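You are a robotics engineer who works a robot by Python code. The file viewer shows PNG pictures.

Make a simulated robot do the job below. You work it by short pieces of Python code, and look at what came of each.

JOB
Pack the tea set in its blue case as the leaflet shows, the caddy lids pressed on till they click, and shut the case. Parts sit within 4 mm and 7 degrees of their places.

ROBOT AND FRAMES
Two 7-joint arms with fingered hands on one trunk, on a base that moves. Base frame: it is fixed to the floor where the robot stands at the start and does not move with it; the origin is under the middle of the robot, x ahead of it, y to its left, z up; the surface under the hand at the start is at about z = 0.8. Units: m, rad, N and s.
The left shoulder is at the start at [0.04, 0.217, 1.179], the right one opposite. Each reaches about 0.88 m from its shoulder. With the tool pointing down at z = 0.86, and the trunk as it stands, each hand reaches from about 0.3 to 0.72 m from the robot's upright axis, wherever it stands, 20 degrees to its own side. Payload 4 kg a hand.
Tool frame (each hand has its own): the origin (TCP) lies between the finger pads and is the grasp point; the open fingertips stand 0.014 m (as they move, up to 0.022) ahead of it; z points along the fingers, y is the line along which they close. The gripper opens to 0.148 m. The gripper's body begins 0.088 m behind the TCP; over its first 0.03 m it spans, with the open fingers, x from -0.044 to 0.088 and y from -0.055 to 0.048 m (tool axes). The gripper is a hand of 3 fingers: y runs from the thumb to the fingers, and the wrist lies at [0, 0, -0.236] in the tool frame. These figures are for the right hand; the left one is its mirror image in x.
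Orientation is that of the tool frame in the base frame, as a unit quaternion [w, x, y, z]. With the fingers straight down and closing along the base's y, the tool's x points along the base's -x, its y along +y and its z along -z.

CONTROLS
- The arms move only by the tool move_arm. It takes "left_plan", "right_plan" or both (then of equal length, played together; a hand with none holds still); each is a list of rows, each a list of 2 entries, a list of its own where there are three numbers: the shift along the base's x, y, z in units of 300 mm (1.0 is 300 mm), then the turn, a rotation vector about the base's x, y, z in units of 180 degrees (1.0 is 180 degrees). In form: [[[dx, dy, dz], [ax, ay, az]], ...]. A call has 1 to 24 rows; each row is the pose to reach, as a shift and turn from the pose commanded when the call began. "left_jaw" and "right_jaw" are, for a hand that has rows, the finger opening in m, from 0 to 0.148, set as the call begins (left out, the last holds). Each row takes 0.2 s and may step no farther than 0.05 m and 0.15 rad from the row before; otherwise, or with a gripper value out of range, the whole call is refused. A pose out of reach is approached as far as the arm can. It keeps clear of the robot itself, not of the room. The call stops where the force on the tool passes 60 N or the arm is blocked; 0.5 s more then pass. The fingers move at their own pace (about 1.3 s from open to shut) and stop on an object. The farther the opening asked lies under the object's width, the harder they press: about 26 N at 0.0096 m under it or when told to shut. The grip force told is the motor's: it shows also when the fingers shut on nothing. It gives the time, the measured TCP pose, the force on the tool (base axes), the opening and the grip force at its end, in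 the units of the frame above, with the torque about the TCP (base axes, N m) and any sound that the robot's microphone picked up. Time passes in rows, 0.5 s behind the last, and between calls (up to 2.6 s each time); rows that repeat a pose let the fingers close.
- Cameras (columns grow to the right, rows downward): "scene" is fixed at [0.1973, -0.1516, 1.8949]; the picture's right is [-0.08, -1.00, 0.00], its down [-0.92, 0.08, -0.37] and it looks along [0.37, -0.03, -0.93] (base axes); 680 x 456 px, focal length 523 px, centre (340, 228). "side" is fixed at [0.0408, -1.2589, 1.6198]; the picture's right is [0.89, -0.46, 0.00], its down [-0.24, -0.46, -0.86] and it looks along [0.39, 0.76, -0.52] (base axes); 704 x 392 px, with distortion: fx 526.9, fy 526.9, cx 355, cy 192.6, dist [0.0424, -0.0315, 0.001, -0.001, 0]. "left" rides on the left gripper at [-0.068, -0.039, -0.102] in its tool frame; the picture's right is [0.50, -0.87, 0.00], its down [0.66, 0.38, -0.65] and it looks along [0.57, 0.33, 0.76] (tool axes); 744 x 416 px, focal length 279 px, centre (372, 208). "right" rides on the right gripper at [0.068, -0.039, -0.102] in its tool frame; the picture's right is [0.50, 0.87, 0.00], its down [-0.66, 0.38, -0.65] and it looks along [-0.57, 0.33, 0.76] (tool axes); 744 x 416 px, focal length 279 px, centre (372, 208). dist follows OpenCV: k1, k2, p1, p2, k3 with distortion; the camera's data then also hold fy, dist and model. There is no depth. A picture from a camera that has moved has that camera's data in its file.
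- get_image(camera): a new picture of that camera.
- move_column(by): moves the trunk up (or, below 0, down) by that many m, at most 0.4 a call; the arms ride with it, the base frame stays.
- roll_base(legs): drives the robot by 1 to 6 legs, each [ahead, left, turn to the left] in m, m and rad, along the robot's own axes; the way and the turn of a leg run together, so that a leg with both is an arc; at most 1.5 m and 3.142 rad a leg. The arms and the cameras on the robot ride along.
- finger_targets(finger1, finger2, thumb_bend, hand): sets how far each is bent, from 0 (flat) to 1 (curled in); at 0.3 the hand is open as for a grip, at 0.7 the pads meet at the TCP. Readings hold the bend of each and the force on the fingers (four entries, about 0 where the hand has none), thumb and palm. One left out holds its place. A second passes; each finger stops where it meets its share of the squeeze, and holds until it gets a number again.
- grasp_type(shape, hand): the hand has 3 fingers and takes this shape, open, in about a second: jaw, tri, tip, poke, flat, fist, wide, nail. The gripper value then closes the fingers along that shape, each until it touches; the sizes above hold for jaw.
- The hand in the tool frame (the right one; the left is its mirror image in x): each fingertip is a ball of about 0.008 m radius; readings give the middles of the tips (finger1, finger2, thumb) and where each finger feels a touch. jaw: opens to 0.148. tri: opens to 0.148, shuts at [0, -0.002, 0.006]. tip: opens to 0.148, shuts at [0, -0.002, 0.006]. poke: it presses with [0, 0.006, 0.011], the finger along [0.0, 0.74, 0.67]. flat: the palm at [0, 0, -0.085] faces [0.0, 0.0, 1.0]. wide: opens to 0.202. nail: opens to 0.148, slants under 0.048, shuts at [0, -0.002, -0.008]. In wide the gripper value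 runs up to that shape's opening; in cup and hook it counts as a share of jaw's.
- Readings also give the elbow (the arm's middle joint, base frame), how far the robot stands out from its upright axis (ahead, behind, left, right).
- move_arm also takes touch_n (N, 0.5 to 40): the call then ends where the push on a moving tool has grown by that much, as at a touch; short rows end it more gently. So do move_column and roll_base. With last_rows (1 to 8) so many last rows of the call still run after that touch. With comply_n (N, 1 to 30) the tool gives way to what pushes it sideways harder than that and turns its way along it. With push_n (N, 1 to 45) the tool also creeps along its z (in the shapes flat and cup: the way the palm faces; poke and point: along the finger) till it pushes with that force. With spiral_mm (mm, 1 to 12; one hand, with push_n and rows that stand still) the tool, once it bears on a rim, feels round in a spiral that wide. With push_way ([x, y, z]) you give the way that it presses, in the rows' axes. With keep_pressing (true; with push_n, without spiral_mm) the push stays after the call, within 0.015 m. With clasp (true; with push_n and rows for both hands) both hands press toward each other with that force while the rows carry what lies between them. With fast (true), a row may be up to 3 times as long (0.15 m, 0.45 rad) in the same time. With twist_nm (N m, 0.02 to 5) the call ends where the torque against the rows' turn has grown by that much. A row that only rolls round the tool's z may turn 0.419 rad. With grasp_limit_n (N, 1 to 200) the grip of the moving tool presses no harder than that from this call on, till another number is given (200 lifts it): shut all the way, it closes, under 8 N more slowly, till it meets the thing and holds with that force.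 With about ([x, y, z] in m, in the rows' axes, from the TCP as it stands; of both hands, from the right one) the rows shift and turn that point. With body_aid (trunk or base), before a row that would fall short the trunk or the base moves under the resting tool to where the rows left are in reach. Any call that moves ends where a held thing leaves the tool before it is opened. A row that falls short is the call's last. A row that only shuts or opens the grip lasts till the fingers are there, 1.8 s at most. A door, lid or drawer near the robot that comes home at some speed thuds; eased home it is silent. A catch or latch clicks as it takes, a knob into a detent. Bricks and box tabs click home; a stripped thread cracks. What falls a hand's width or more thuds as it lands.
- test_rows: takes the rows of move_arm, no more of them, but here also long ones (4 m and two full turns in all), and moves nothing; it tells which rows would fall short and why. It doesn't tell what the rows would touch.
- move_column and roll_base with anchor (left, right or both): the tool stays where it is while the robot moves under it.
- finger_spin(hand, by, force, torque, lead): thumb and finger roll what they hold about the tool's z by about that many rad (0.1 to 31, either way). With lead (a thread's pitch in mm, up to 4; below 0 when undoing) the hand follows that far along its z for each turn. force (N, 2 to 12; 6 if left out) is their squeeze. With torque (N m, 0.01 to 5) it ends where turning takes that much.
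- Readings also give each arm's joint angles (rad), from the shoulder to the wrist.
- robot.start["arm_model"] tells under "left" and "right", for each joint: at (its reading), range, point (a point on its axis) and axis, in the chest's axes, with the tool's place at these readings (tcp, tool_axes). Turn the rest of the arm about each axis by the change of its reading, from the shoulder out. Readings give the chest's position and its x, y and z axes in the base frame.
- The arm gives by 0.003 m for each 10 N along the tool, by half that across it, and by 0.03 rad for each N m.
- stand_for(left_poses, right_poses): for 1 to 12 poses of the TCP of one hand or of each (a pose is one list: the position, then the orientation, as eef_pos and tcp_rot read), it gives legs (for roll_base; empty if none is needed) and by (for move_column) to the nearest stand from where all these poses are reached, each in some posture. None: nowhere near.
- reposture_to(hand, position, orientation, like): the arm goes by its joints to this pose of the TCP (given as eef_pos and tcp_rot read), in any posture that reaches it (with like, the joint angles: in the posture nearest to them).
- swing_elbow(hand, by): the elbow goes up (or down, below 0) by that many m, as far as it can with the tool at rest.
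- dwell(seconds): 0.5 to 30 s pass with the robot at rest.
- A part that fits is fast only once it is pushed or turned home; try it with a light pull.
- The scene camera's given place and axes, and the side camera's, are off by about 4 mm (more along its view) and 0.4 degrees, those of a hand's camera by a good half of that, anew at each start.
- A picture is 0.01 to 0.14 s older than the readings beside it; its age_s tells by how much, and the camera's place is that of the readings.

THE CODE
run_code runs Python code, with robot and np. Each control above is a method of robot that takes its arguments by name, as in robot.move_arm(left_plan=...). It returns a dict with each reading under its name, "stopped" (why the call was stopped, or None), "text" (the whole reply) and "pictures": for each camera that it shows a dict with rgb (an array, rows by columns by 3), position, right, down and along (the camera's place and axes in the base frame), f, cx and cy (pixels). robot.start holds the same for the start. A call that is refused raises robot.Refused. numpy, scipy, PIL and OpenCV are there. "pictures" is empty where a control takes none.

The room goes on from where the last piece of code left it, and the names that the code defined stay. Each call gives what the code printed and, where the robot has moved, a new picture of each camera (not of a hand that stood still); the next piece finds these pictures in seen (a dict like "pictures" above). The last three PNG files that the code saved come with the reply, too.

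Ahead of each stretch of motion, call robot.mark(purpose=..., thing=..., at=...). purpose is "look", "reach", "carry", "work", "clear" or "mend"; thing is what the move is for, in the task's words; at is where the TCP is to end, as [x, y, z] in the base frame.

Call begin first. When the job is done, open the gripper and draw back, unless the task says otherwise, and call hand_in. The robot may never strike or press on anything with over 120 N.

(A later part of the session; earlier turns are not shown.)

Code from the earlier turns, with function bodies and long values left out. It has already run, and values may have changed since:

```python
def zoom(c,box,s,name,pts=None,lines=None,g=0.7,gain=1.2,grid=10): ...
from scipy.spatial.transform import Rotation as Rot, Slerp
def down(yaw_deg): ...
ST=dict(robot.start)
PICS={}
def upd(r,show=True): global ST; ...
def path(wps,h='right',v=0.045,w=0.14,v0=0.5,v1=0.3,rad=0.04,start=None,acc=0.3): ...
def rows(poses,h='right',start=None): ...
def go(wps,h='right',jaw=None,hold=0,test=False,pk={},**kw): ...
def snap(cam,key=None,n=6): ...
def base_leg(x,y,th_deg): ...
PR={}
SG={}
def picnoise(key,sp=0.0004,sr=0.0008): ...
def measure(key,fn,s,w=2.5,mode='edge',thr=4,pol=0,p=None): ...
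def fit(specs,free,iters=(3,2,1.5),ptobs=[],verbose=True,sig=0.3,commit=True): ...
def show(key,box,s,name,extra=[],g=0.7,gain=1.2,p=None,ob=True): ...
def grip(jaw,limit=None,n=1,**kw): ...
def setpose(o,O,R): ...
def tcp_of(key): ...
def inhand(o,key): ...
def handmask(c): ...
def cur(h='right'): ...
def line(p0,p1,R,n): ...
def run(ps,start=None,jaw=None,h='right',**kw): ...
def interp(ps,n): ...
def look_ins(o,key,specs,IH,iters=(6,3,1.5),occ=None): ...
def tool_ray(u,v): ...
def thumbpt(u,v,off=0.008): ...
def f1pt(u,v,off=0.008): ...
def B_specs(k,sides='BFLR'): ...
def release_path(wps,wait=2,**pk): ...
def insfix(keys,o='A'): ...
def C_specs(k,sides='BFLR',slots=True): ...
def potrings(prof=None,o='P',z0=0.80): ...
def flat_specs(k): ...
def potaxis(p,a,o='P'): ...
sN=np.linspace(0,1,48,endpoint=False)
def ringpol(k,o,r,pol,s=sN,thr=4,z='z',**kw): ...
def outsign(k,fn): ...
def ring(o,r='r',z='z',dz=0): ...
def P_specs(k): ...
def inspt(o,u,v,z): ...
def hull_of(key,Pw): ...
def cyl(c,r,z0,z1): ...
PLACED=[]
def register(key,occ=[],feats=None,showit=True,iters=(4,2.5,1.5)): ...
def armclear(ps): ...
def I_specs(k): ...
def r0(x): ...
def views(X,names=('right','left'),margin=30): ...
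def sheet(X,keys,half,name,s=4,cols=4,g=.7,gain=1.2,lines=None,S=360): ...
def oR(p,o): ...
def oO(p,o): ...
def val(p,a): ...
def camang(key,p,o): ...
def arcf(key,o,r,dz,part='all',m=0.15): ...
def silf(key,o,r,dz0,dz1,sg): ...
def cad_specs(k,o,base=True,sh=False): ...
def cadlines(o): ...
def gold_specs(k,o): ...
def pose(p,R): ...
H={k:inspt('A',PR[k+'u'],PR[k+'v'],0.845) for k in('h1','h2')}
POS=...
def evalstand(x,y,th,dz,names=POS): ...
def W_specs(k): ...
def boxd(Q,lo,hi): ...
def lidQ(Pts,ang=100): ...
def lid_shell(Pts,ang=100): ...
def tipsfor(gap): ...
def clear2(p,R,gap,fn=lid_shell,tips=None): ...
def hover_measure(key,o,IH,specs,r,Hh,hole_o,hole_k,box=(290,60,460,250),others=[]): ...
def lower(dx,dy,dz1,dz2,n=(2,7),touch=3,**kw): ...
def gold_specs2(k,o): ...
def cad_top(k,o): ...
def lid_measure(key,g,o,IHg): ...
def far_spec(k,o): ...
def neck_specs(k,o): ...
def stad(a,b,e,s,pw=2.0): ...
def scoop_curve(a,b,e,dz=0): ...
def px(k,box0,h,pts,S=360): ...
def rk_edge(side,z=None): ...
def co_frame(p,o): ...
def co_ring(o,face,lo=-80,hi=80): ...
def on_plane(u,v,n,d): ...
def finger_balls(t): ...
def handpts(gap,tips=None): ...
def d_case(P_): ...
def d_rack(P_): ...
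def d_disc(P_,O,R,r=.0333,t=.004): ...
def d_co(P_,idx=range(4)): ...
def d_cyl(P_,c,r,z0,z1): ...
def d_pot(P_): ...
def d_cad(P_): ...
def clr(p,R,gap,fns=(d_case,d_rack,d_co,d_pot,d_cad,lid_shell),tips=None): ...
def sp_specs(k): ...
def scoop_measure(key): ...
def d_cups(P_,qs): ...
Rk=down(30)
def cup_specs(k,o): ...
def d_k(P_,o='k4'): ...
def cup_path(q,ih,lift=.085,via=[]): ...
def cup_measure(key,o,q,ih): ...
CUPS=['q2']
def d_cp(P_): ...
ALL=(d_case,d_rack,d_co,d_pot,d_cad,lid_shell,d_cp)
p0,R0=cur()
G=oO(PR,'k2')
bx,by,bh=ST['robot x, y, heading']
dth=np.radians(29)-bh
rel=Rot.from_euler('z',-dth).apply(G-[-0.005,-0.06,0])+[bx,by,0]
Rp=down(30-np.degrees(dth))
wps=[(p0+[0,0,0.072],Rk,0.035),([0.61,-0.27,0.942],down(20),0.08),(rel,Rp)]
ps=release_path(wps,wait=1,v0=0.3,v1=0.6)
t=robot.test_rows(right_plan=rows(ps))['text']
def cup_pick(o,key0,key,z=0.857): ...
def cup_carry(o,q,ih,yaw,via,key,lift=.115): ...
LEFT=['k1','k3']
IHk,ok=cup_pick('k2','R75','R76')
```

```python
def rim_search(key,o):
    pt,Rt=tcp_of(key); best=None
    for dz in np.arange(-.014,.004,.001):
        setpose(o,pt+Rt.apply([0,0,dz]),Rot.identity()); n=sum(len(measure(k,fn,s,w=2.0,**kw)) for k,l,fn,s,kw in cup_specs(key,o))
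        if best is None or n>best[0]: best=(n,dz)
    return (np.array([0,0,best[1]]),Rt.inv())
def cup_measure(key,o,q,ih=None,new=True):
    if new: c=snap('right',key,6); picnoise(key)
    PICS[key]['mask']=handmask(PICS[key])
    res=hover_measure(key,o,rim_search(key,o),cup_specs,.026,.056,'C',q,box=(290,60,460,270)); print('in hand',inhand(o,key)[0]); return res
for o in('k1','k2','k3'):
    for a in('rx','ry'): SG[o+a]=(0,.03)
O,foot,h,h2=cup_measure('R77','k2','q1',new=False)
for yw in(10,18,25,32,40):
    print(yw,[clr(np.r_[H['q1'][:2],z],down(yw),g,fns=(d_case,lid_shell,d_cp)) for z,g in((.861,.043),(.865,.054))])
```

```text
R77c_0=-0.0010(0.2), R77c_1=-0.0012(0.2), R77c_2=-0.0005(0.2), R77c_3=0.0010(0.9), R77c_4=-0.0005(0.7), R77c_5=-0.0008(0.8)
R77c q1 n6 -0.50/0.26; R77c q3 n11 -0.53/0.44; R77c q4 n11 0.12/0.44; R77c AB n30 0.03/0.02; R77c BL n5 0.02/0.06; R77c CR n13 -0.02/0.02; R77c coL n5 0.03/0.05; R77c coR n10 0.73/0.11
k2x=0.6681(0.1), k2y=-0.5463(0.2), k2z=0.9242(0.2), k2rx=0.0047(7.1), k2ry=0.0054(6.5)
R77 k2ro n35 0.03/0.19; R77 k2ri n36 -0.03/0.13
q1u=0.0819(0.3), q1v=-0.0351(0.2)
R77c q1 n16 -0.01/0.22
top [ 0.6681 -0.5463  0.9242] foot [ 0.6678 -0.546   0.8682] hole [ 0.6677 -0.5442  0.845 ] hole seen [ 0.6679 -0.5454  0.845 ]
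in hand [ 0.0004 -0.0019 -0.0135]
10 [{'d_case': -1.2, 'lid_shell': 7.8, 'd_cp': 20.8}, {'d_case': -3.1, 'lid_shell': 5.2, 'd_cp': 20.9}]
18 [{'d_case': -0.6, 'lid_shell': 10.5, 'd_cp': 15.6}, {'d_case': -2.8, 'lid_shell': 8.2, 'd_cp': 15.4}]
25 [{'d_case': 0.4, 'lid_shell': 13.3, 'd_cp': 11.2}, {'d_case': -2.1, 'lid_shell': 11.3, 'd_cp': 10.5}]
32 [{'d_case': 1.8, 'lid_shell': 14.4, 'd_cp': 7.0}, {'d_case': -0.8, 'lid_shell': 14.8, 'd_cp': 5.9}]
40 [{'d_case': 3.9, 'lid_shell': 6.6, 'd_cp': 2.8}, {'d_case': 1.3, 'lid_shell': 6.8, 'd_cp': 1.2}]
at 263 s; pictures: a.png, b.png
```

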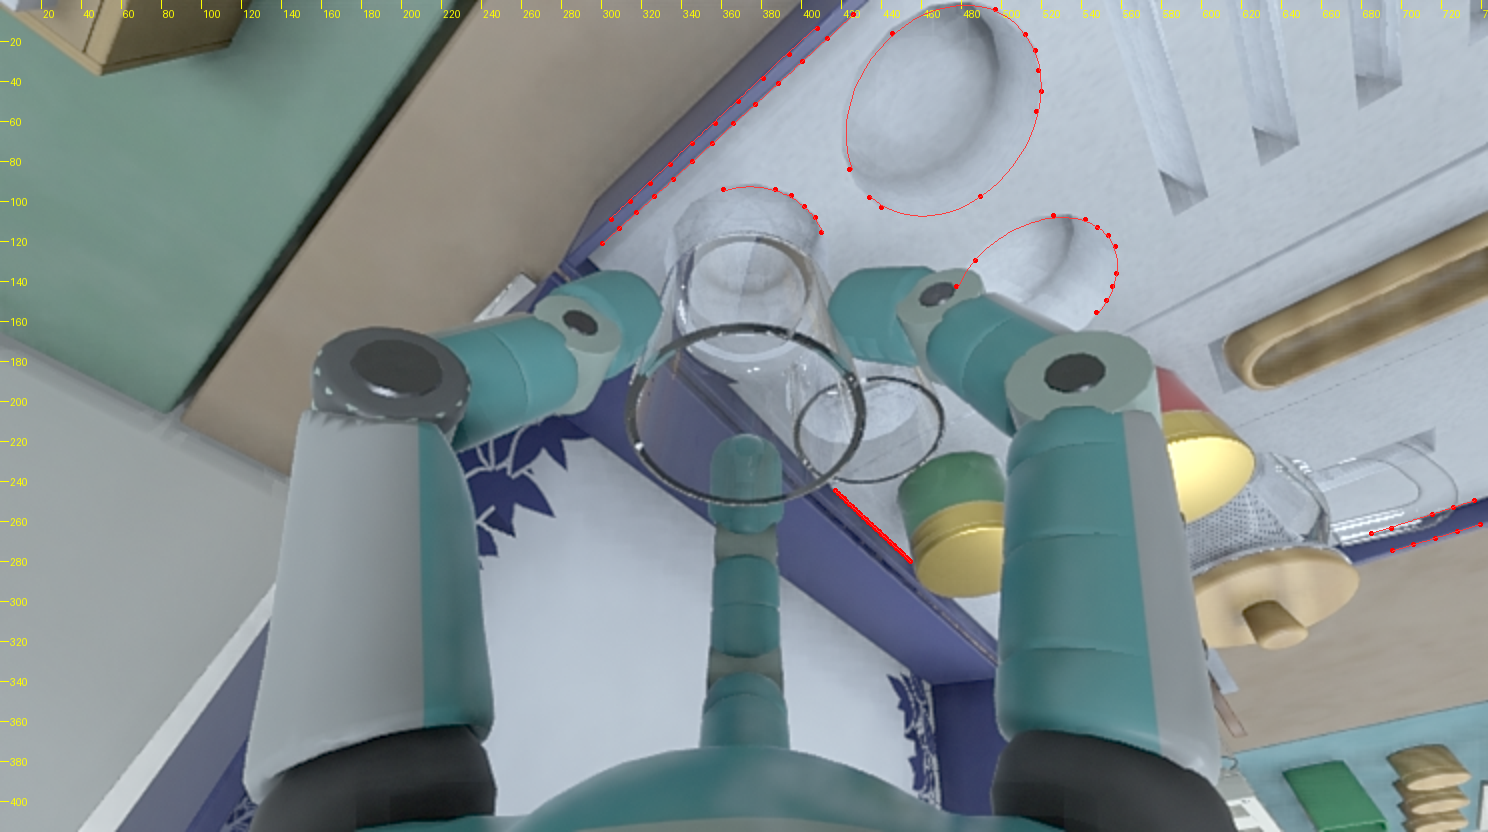

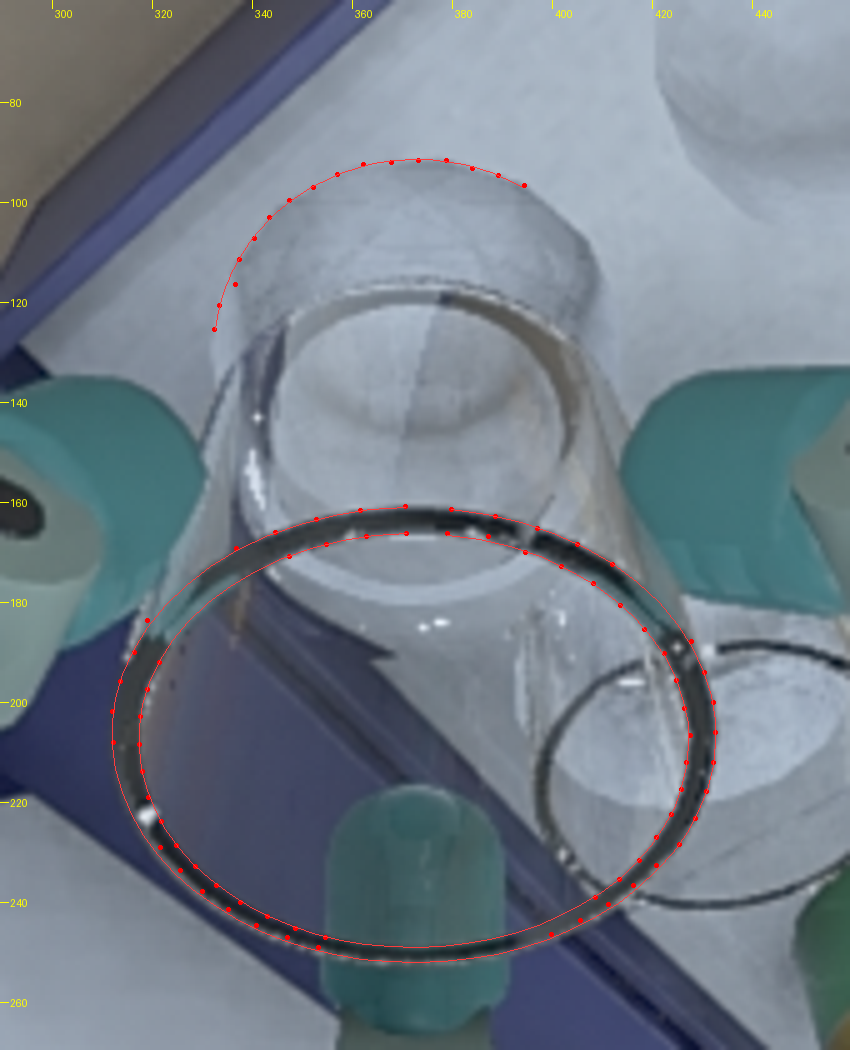

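```python
p0,R0=cur(); R1=down(35)
K=[(p0,R0),(p0+[0,0.0010,-0.018],R1),(p0+[0,0.0010,-0.0475],R1)]
r=run(interp(K,[3,5]),touch_n=2.5); print(cur()[0]-p0)
O,foot,h,h2=cup_measure('R78','k2','q1')
```

```text
t 265.1 stopped: None | pos [ 0.6661 -0.5438  0.8645] yaw 34.7 z [-0.003 -0.003 -1.   ] F [-0.5, -0.3, 0.1] M [-0.03, 0.03, 0.02] gap 0.047 grip 8.9 ff [7.0, 5.5, 0.1, 0.1, 7.5, 0.0]
   q [ 1.16  1.34 -1.34  0.75 -2.01  1.67  0.36] tips [[0.0259, 0.014, 0.0061], [-0.0258, 0.015, 0.0051], [0.0004, -0.0294, 0.0051]]
   >> right_touch: [[0.0212, 0.012, 0.0049], [-0.0211, 0.0136, 0.0053], [0.001, -0.0252, 0.0043]] | right joints allow a turn about the tool's z of: [2.618, -3.316]
[-0.0024  0.0031 -0.0473]
R78c_0=-0.0005(0.2), R78c_1=-0.0010(0.2), R78c_2=-0.0006(0.2), R78c_3=-0.0000(0.9), R78c_4=0.0008(0.7), R78c_5=0.0000(0.9)
R78c q3 n7 -0.39/0.48; R78c q4 n4 -0.95/0.18; R78c AB n23 -0.00/0.02; R78c BB n3 0.35/0.14; R78c BL n6 -0.11/0.07; R78c coL n4 0.66/0.29; R78c coR n10 0.12/0.10
k2x=0.6675(0.1), k2y=-0.5452(0.2), k2z=0.8769(0.3), k2rx=-0.0028(6.4), k2ry=0.0106(6.6)
R78 k2ro n36 0.09/0.24; R78 k2ri n39 -0.05/0.13
q1u=0.0817(0.0), q1v=-0.0338(0.0)

top [ 0.6675 -0.5452  0.8769] foot [ 0.6669 -0.5454  0.8209] hole [ 0.6677 -0.5442  0.845 ] hole seen [ 0.6677 -0.5442  0.845 ]
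in hand [ 0.0004 -0.0018 -0.0137]
at 265 s; pictures: scene, right, side, a.png, b.png
```

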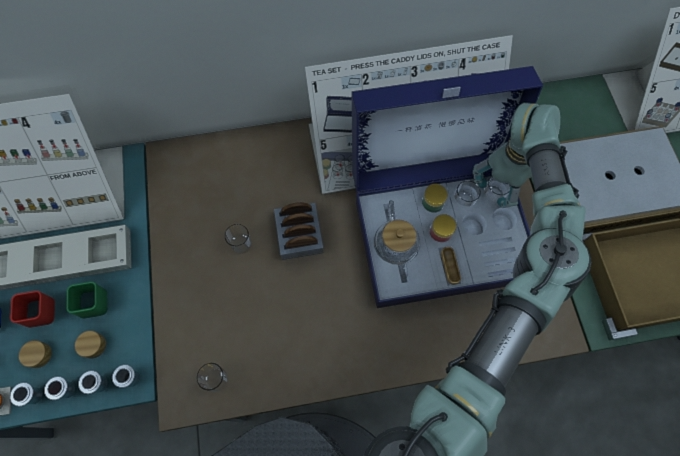

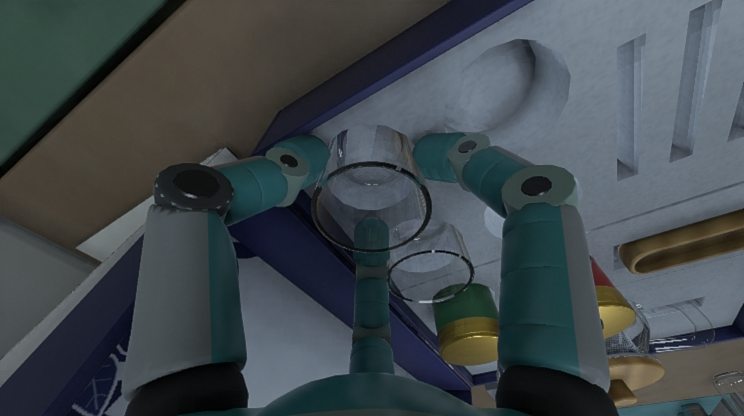

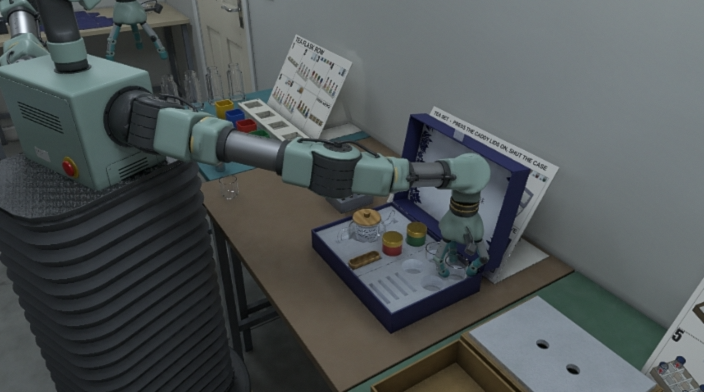

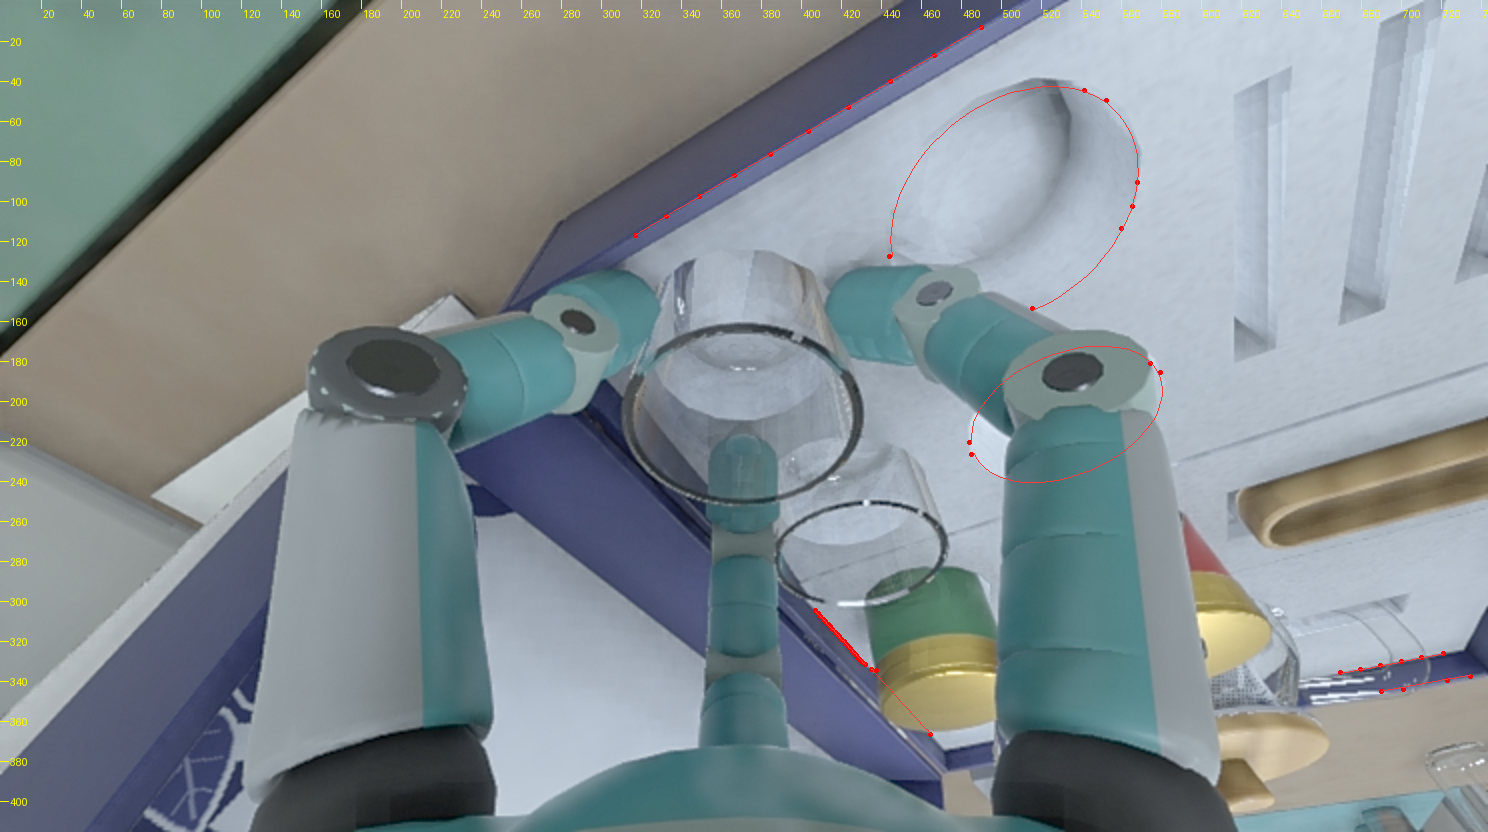

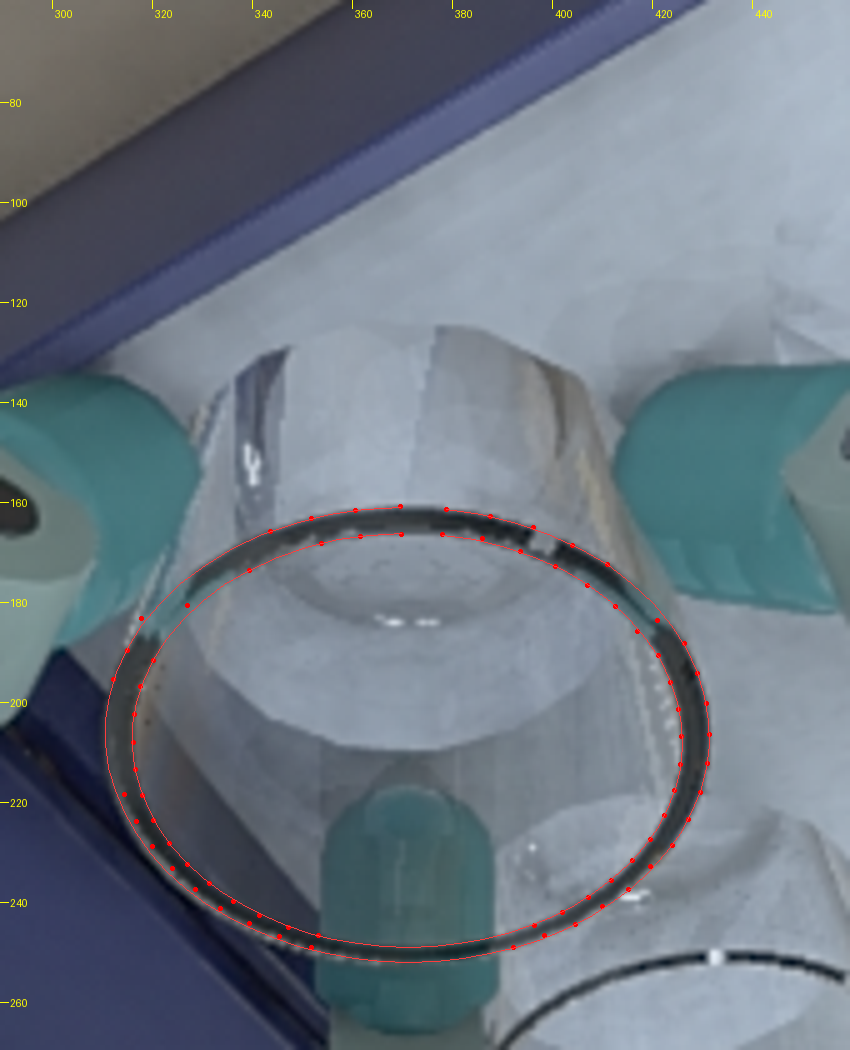

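```python
def cup_reach(o,key,jaw,via,yaw=30,wait=2):
    p0,R0=cur(); G=oO(PR,o); Rq=down(yaw)
    robot.mark(purpose='reach',thing='cup',at=[float(G[0]),float(G[1]),0.8555])
    wps=[(p0+[0,0,0.078],R0,0.035)]+[(v,Rq,0.08) for v in via]+[([G[0],G[1]-.004,0.935],Rq,0.03),([G[0],G[1],0.895],Rq)]
    ps=release_path(wps,wait=wait,v0=0.25); print([min(clr(p,R,jaw,ALL).values()) for p,R in ps]); t=robot.test_rows(right_plan=rows(ps))['text']
    if 'every row is in reach' not in t: print(t); return False
    r=run(ps,jaw=jaw)
    c=snap('right',key,6); picnoise(key); PICS[key]['mask']=handmask(c); PR[o+'z']=.856
    fit([(key,'rim',ring(o),sN,dict(thr=3,mode='dark'))],[o+'x',o+'y'],iters=(6,3,2),verbose=2); fit(cup_specs(key,o),[o+'x',o+'y'],iters=(2,1.2),verbose=2); show(key,(250,20,500,240),4,'a.png'); print(tcp_of(key)[0],G)
    s=snap('scene','S'+key[1:],6); zoom(s,(360,170,560,320),6,'b.png',grid=20); snap('side','D'+key[1:],6); return True
cup_reach('k3','R79',0.056,[[0.61,-0.30,0.945]])
PLACED.append(cyl(H['q1'],.0265,.845,.872)); CUPS.append('q1'); LEFT=['k1']
```

```text
[-0.6, -0.4, 5.5, 19.2, 25.0, 45.8, 43.8, 44.2, 44.7, 27.9, 31.6, 49.4, 57.7, 52.0, 48.9, 47.8, 58.7, 77.1, 74.1, 66.2]
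t 271.1 stopped: None | pos [0.61   0.0277 0.8954] yaw 30.4 z [ 0.002 -0.001 -1.   ] F [0.0, -0.1, 0.1] M [-0.02, 0.03, 0.03] gap 0.0553 grip 0.1 ff [0.0, 0.1, 0.0, 0.0, 0.0, 0.0]
   q [ 1.38  0.58 -1.4   1.36 -2.38  1.95  1.68] tips [[0.0312, 0.018, 0.0065], [-0.0307, 0.0184, 0.0063], [0.0002, -0.036, 0.006]]
   >> right joints allow a turn about the tool's z of: [1.571, -4.887]
k3x=0.6087(0.2), k3y=0.0286(0.2)
R79 rim n48 -0.08/0.56
k3x=0.6091(0.1), k3y=0.0292(0.1)
R79 k3ro n36 0.11/0.13; R79 k3ri n40 0.05/0.06
[0.6106 0.0292 0.8945] [0.6095 0.0291 0.8557]
at 271 s; pictures: scene, right, side, a.png, b.png
```

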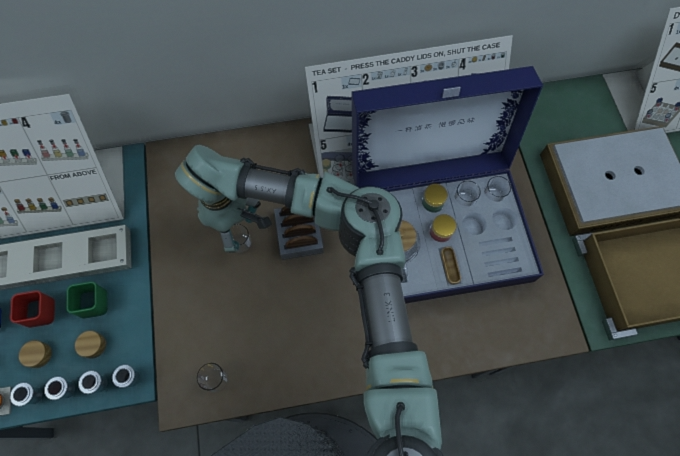

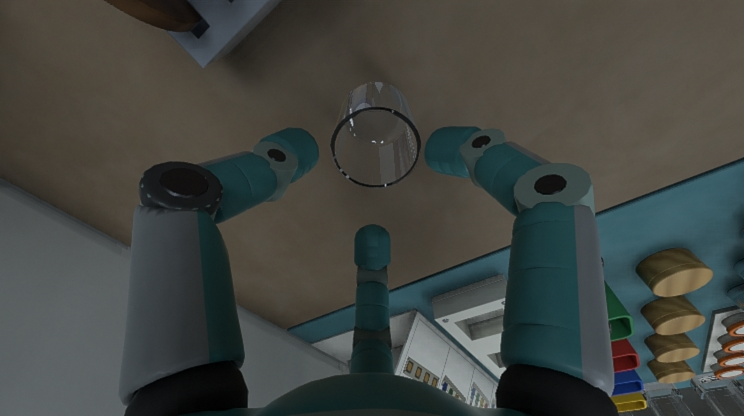

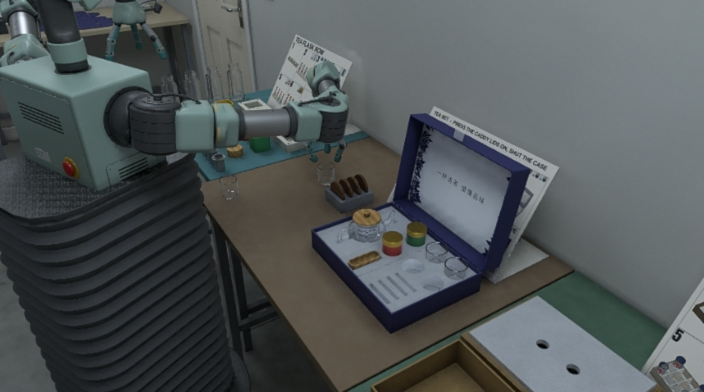

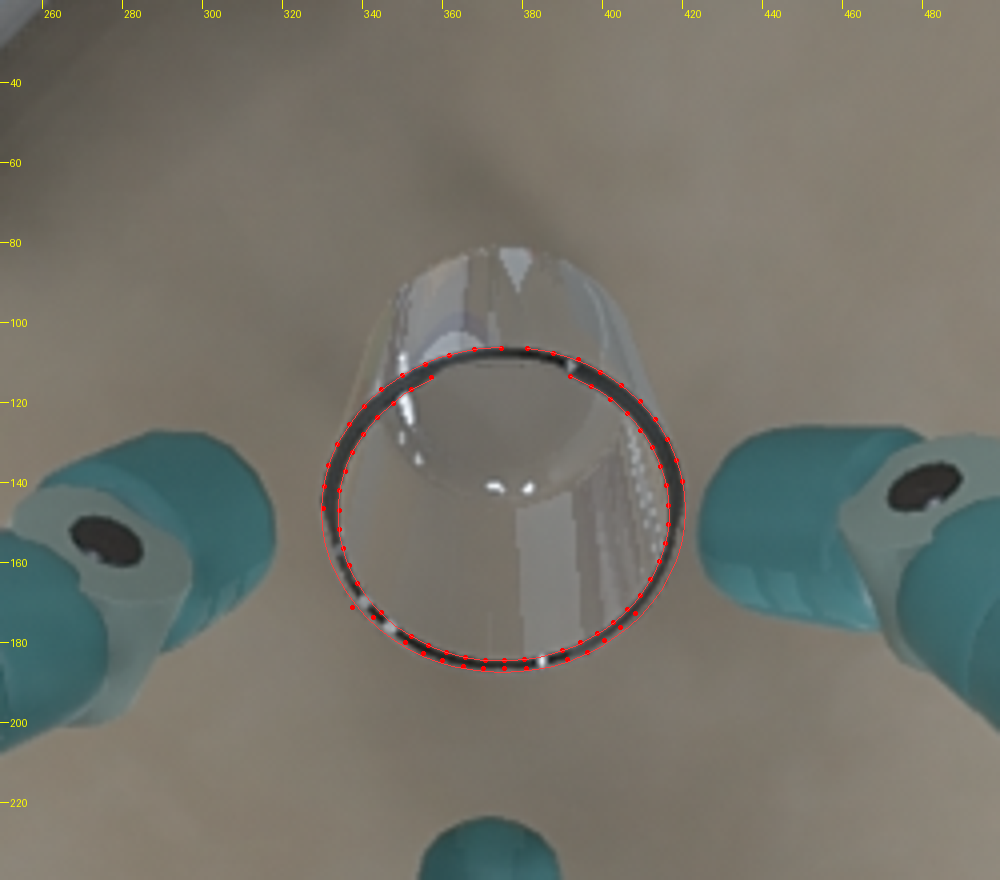

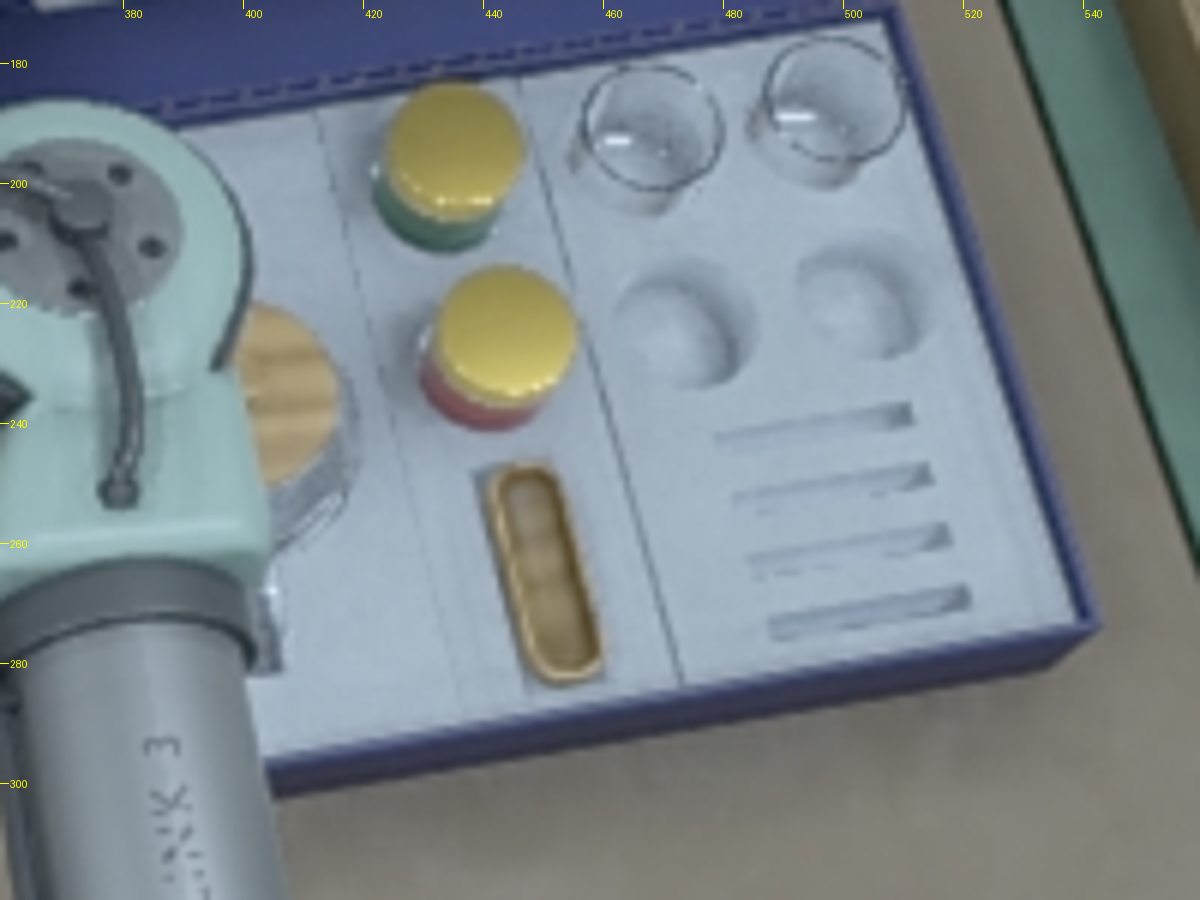

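```python
for yw in(40,48,55,62): print(yw,[clr(np.r_[H['q3'][:2],z],down(yw),g,fns=(d_case,lid_shell,d_cp,d_cad)) for z,g in((.861,.058),(.868,.058))])
IHk,ok=cup_pick('k3','R79','R80',z=0.8553); print(ok)
def cup_carry(o,q,ih,yaw,via,key,lift=.118):
    p0,R0=cur(); Rq=down(yaw); off=Rq.apply(ih[0]); pT=np.r_[H[q][:2],.845+.056+.009]-off+[-.0005,-.0008,0]
    wps=[(p0+[0,-.005,lift],R0,0.055)]+[(v,Rq,0.1) for v in via]+[([pT[0]-.002,pT[1],.98],Rq,0.035),(pT,Rq)]
    ps=path(wps,v=0.046,v0=0.2); m=[min(clr(p,R,0.047,ALL).values()) for p,R in ps]
    def foot_clear(p):
        F=np.array([p+[.024*np.cos(a),.024*np.sin(a),-.057] for a in np.linspace(0,6.28,12)]+[p+[0,0,-.057]]); return min(f(F).min() for f in(d_co,d_pot,d_cad,d_cp,d_case)+tuple((lambda P_,k=k:d_k(P_,k)) for k in LEFT))
    mf=[round(foot_clear(p)*1000) for p,R in ps]; print(len(ps),min(m),mf)
    if min(m)<5 or min(mf[:-2])<12: print('too close'); return None
    robot.mark(purpose='carry',thing='cup',at=[float(pT[0]),float(pT[1]),0.869])
    r=go(wps,pk=dict(v=0.046,v0=0.2))
    return cup_measure(key,o,q,ih)
if ok: res=cup_carry('k3','q3',IHk,54,[[0.595,-0.30,0.99]],'R81')
```

```text
40 [{'d_case': -1.7, 'lid_shell': 71.4, 'd_cp': 21.1, 'd_cad': 60.6}, {'d_case': 1.9, 'lid_shell': 72.6, 'd_cp': 21.3, 'd_cad': 63.1}]
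48 [{'d_case': 1.3, 'lid_shell': 64.5, 'd_cp': 15.1, 'd_cad': 55.6}, {'d_case': 4.3, 'lid_shell': 65.7, 'd_cp': 15.7, 'd_cad': 58.3}]
55 [{'d_case': 4.6, 'lid_shell': 59.3, 'd_cp': 9.8, 'd_cad': 52.4}, {'d_case': 7.0, 'lid_shell': 60.6, 'd_cp': 10.8, 'd_cad': 55.3}]
62 [{'d_case': 8.2, 'lid_shell': 55.1, 'd_cp': 4.8, 'd_cad': 50.7}, {'d_case': 10.2, 'lid_shell': 56.3, 'd_cp': 6.1, 'd_cad': 53.6}]
t 272.5 stopped: None | pos [0.6081 0.0289 0.8556] yaw 30.4 z [ 0.002 -0.001 -1.   ] F [1.5, 0.8, -0.2] M [0.01, -0.02, -0.01] gap 0.0673 grip 0.0 ff [0.0, 0.1, 0.0, 0.0, 0.1, 0.1]
   q [ 1.3   0.56 -1.4   1.34 -2.4   1.88  1.7 ] tips [[0.0364, 0.0215, 0.0054], [-0.0357, 0.0206, 0.0063], [0.0002, -0.0424, 0.0062]]
   >> right joints allow a turn about the tool's z of: [1.571, -4.887]
t 274.1 stopped: None | pos [0.6081 0.0286 0.8553] yaw 30.4 z [ 0.002 -0.001 -1.   ] F [0.2, -0.2, -0.7] M [-0.04, 0.0, -0.03] gap 0.0456 grip 9.0 ff [7.9, 8.1, 0.0, 0.1, 7.6, 0.0]
   q [ 1.3   0.56 -1.4   1.34 -2.4   1.88  1.7 ] tips [[0.0264, 0.0149, 0.0063], [-0.0259, 0.0153, 0.0049], [0.0002, -0.0305, 0.006]]
   >> left_mean force: [0.09, 0.03, -0.1] | right_mean force: [0.12, -0.2, 0.09] | right_touch: [[0.0224, 0.0126, 0.0054], [-0.021, 0.0131, 0.0051], [0.0013, -0.0249, 0.0048]] | right joints allow a turn about the tool's z of: [1.571, -4.887]
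k3x=0.6079(0.1), k3y=0.0292(0.2), k3z=0.8563(0.3), k3rx=0.0044(7.6), k3ry=0.0021(7.8)
R80 k3ro n33 0.01/0.18; R80 k3ri n30 -0.02/0.13
[ 0.0002 -0.0005 -0.003 ]
True
19 29.7 [80, 75, 77, 74, 54, 46, 48, 62, 53, 36, 27, 32, 44, 42, 50, 56, 29, 17, 13]
t 279.4 stopped: None | pos [ 0.5988 -0.5519  0.9048] yaw 53.7 z [-0.002 -0.001 -1.   ] F [0.7, 0.8, -0.2] M [0.0, 0.04, -0.04] gap 0.0445 grip 9.0 ff [8.9, 7.2, 0.0, 0.1, 6.3, 0.0]
   q [ 1.46  1.62 -1.62  1.22 -2.02  1.7   0.21] tips [[0.0274, 0.0164, 0.006], [-0.0254, 0.0147, 0.0061], [0.0002, -0.0286, 0.0064]]
   >> right_touch: [[0.0215, 0.0129, 0.0046], [-0.0202, 0.0124, 0.0052], [0.0003, -0.0237, 0.0047]] | right joints allow a turn about the tool's z of: [2.793, -3.142]
R81c_0=-0.0002(0.3), R81c_1=-0.0000(0.2), R81c_2=-0.0006(0.3), R81c_3=0.0009(0.7), R81c_4=0.0004(0.8), R81c_5=-0.0010(0.7)
R81c h1 n2 -0.68/0.16; R81c h2 n4 -0.69/0.16; R81c q3 n4 0.10/0.94; R81c AB n20 0.02/0.02; R81c BB n14 0.12/0.01; R81c CB n8 -0.08/0.06; R81c BL n3 0.10/0.48; R81c CR n25 1.29/0.17; R81c coL n2 -0.18/0.24; R81c coR n30 -0.13/0.04
k3x=0.5982(0.1), k3y=-0.5530(0.2), k3z=0.9143(0.2), k3rx=-0.0069(6.1), k3ry=0.0031(5.9)
R81 k3ro n35 0.01/0.08; R81 k3ri n42 -0.04/0.11
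q3u=0.0123(0.5), q3v=-0.0344(0.3)
R81c q3 n6 0.00/0.31
top [ 0.5982 -0.553   0.9143] foot [ 0.598  -0.5534  0.8583] hole [ 0.5998 -0.5497  0.845 ] hole seen [ 0.5986 -0.5503  0.845 ]
in hand [ 0.0011  0.     -0.0106]
at 279 s; pictures: scene, right, side, a.png, b.png
```

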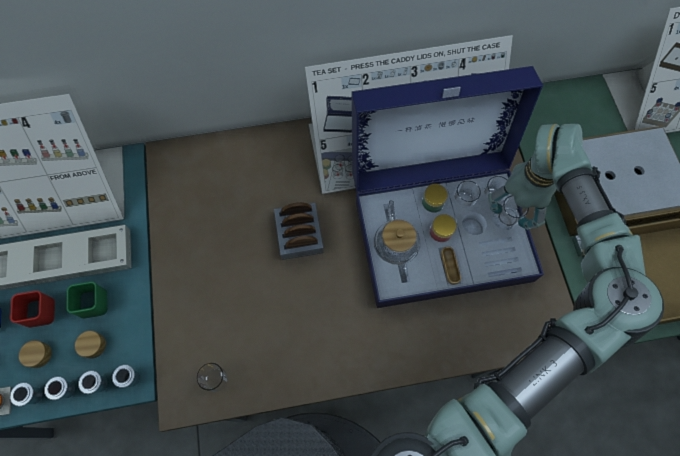

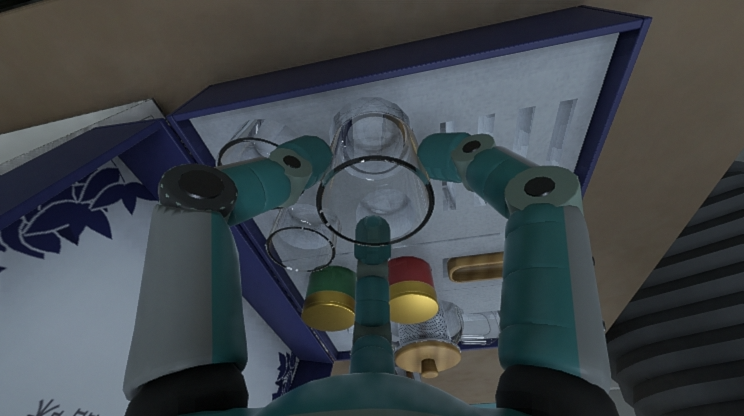

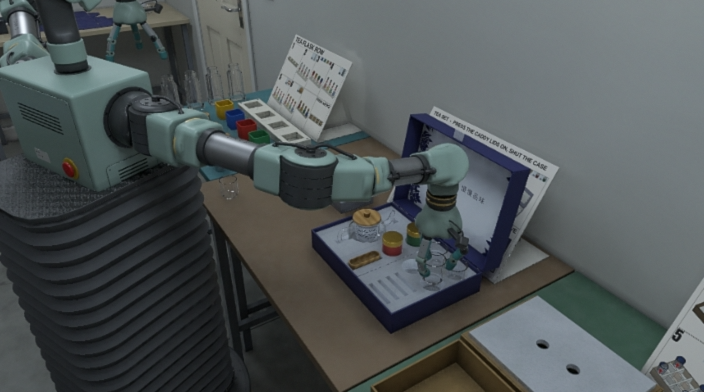

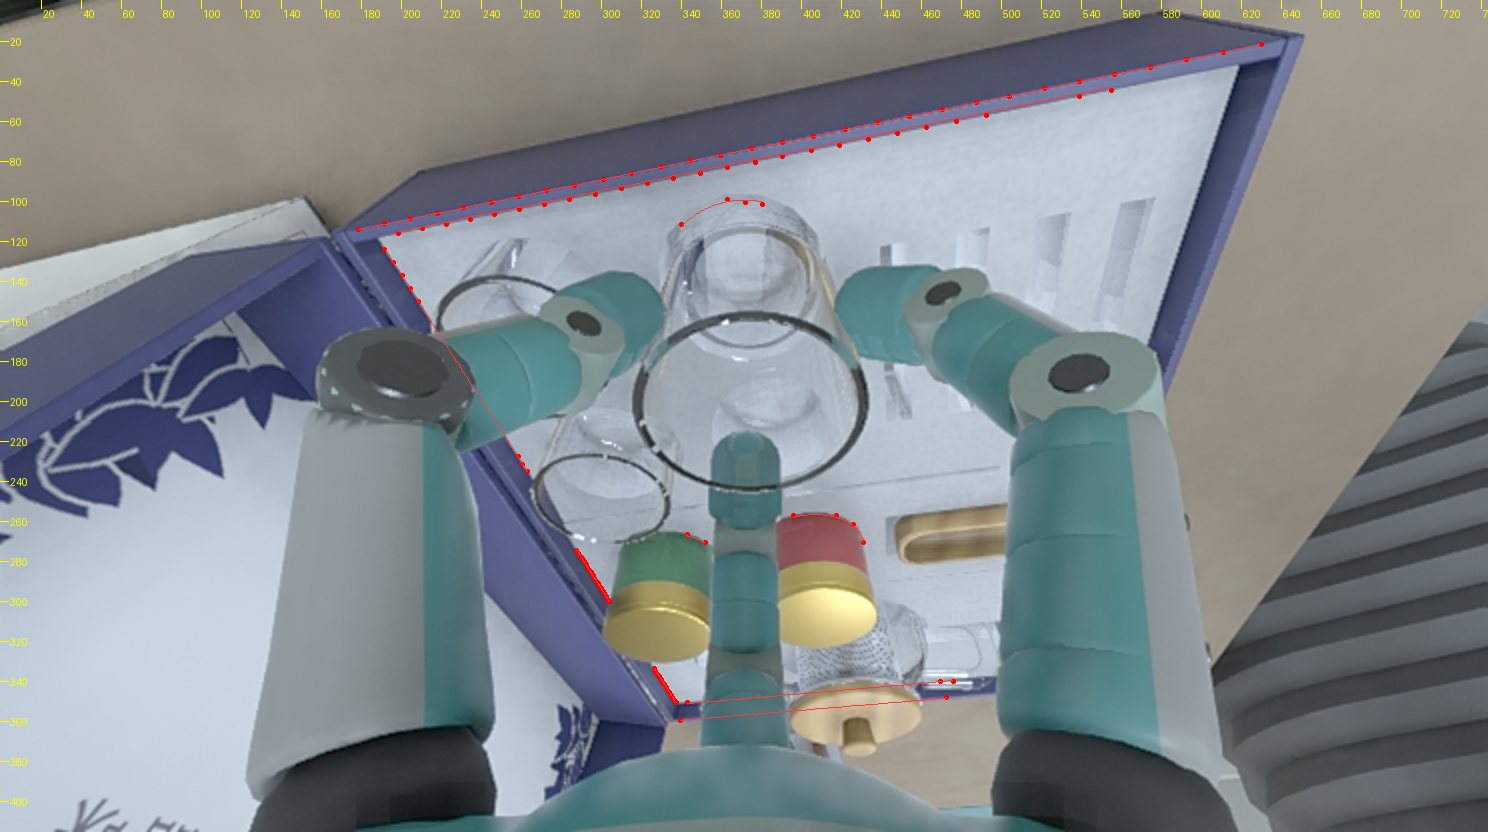

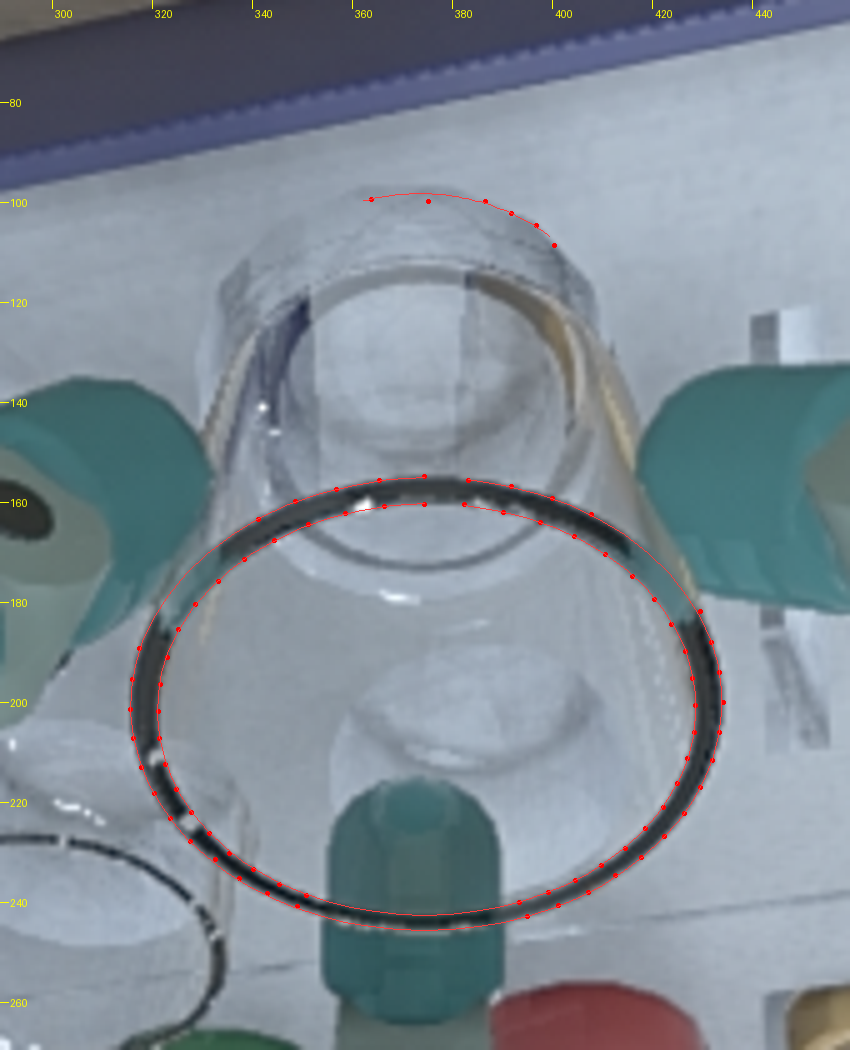

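```python
r=lower(0.0013,0.0028,0.012,0.0445,n=(2,5),touch=2.5)
O,foot,h,h2=cup_measure('R82','k3','q3')
```

```text
t 281.9 stopped: None | pos [ 0.6014 -0.5468  0.8608] yaw 53.7 z [-0.002 -0.001 -1.   ] F [0.7, -0.8, 0.0] M [0.01, 0.0, -0.02] gap 0.0447 grip 9.0 ff [9.3, 6.6, 0.0, 0.0, 6.4, 0.0]
   q [ 1.37  1.59 -1.7   1.19 -1.88  1.51  0.28] tips [[0.0274, 0.0164, 0.006], [-0.0244, 0.0164, 0.0059], [-0.0002, -0.029, 0.0044]]
   >> right_touch: [[0.0218, 0.0147, 0.0049], [-0.0198, 0.0142, 0.0046], [0.0007, -0.0231, 0.0053]] | right joints allow a turn about the tool's z of: [2.618, -3.142]
moved [ 0.0026  0.0051 -0.044 ]
R82c_0=-0.0000(0.2), R82c_1=-0.0000(0.1), R82c_2=0.0008(0.2), R82c_3=0.0006(0.7), R82c_4=0.0004(0.9), R82c_5=-0.0011(0.6)
R82c h2 n3 0.87/0.41; R82c q4 n11 -0.14/0.55; R82c AB n14 0.01/0.02; R82c CB n4 -0.04/0.07; R82c CR n21 -0.04/0.09
k3x=0.6000(0.1), k3y=-0.5457(0.2), k3z=0.8706(0.2), k3rx=-0.0197(6.3), k3ry=-0.0053(6.4)
R82 k3ro n38 -0.00/0.16; R82 k3ri n40 -0.03/0.12
q3u=0.0136(0.0), q3v=-0.0339(0.0)

top [ 0.6    -0.5457  0.8706] foot [ 0.6003 -0.5468  0.8146] hole [ 0.5998 -0.5497  0.845 ] hole seen [ 0.5998 -0.5497  0.845 ]
in hand [ 0.0001  0.0013 -0.0096]
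at 282 s; pictures: scene, right, side, a.png, b.png
```

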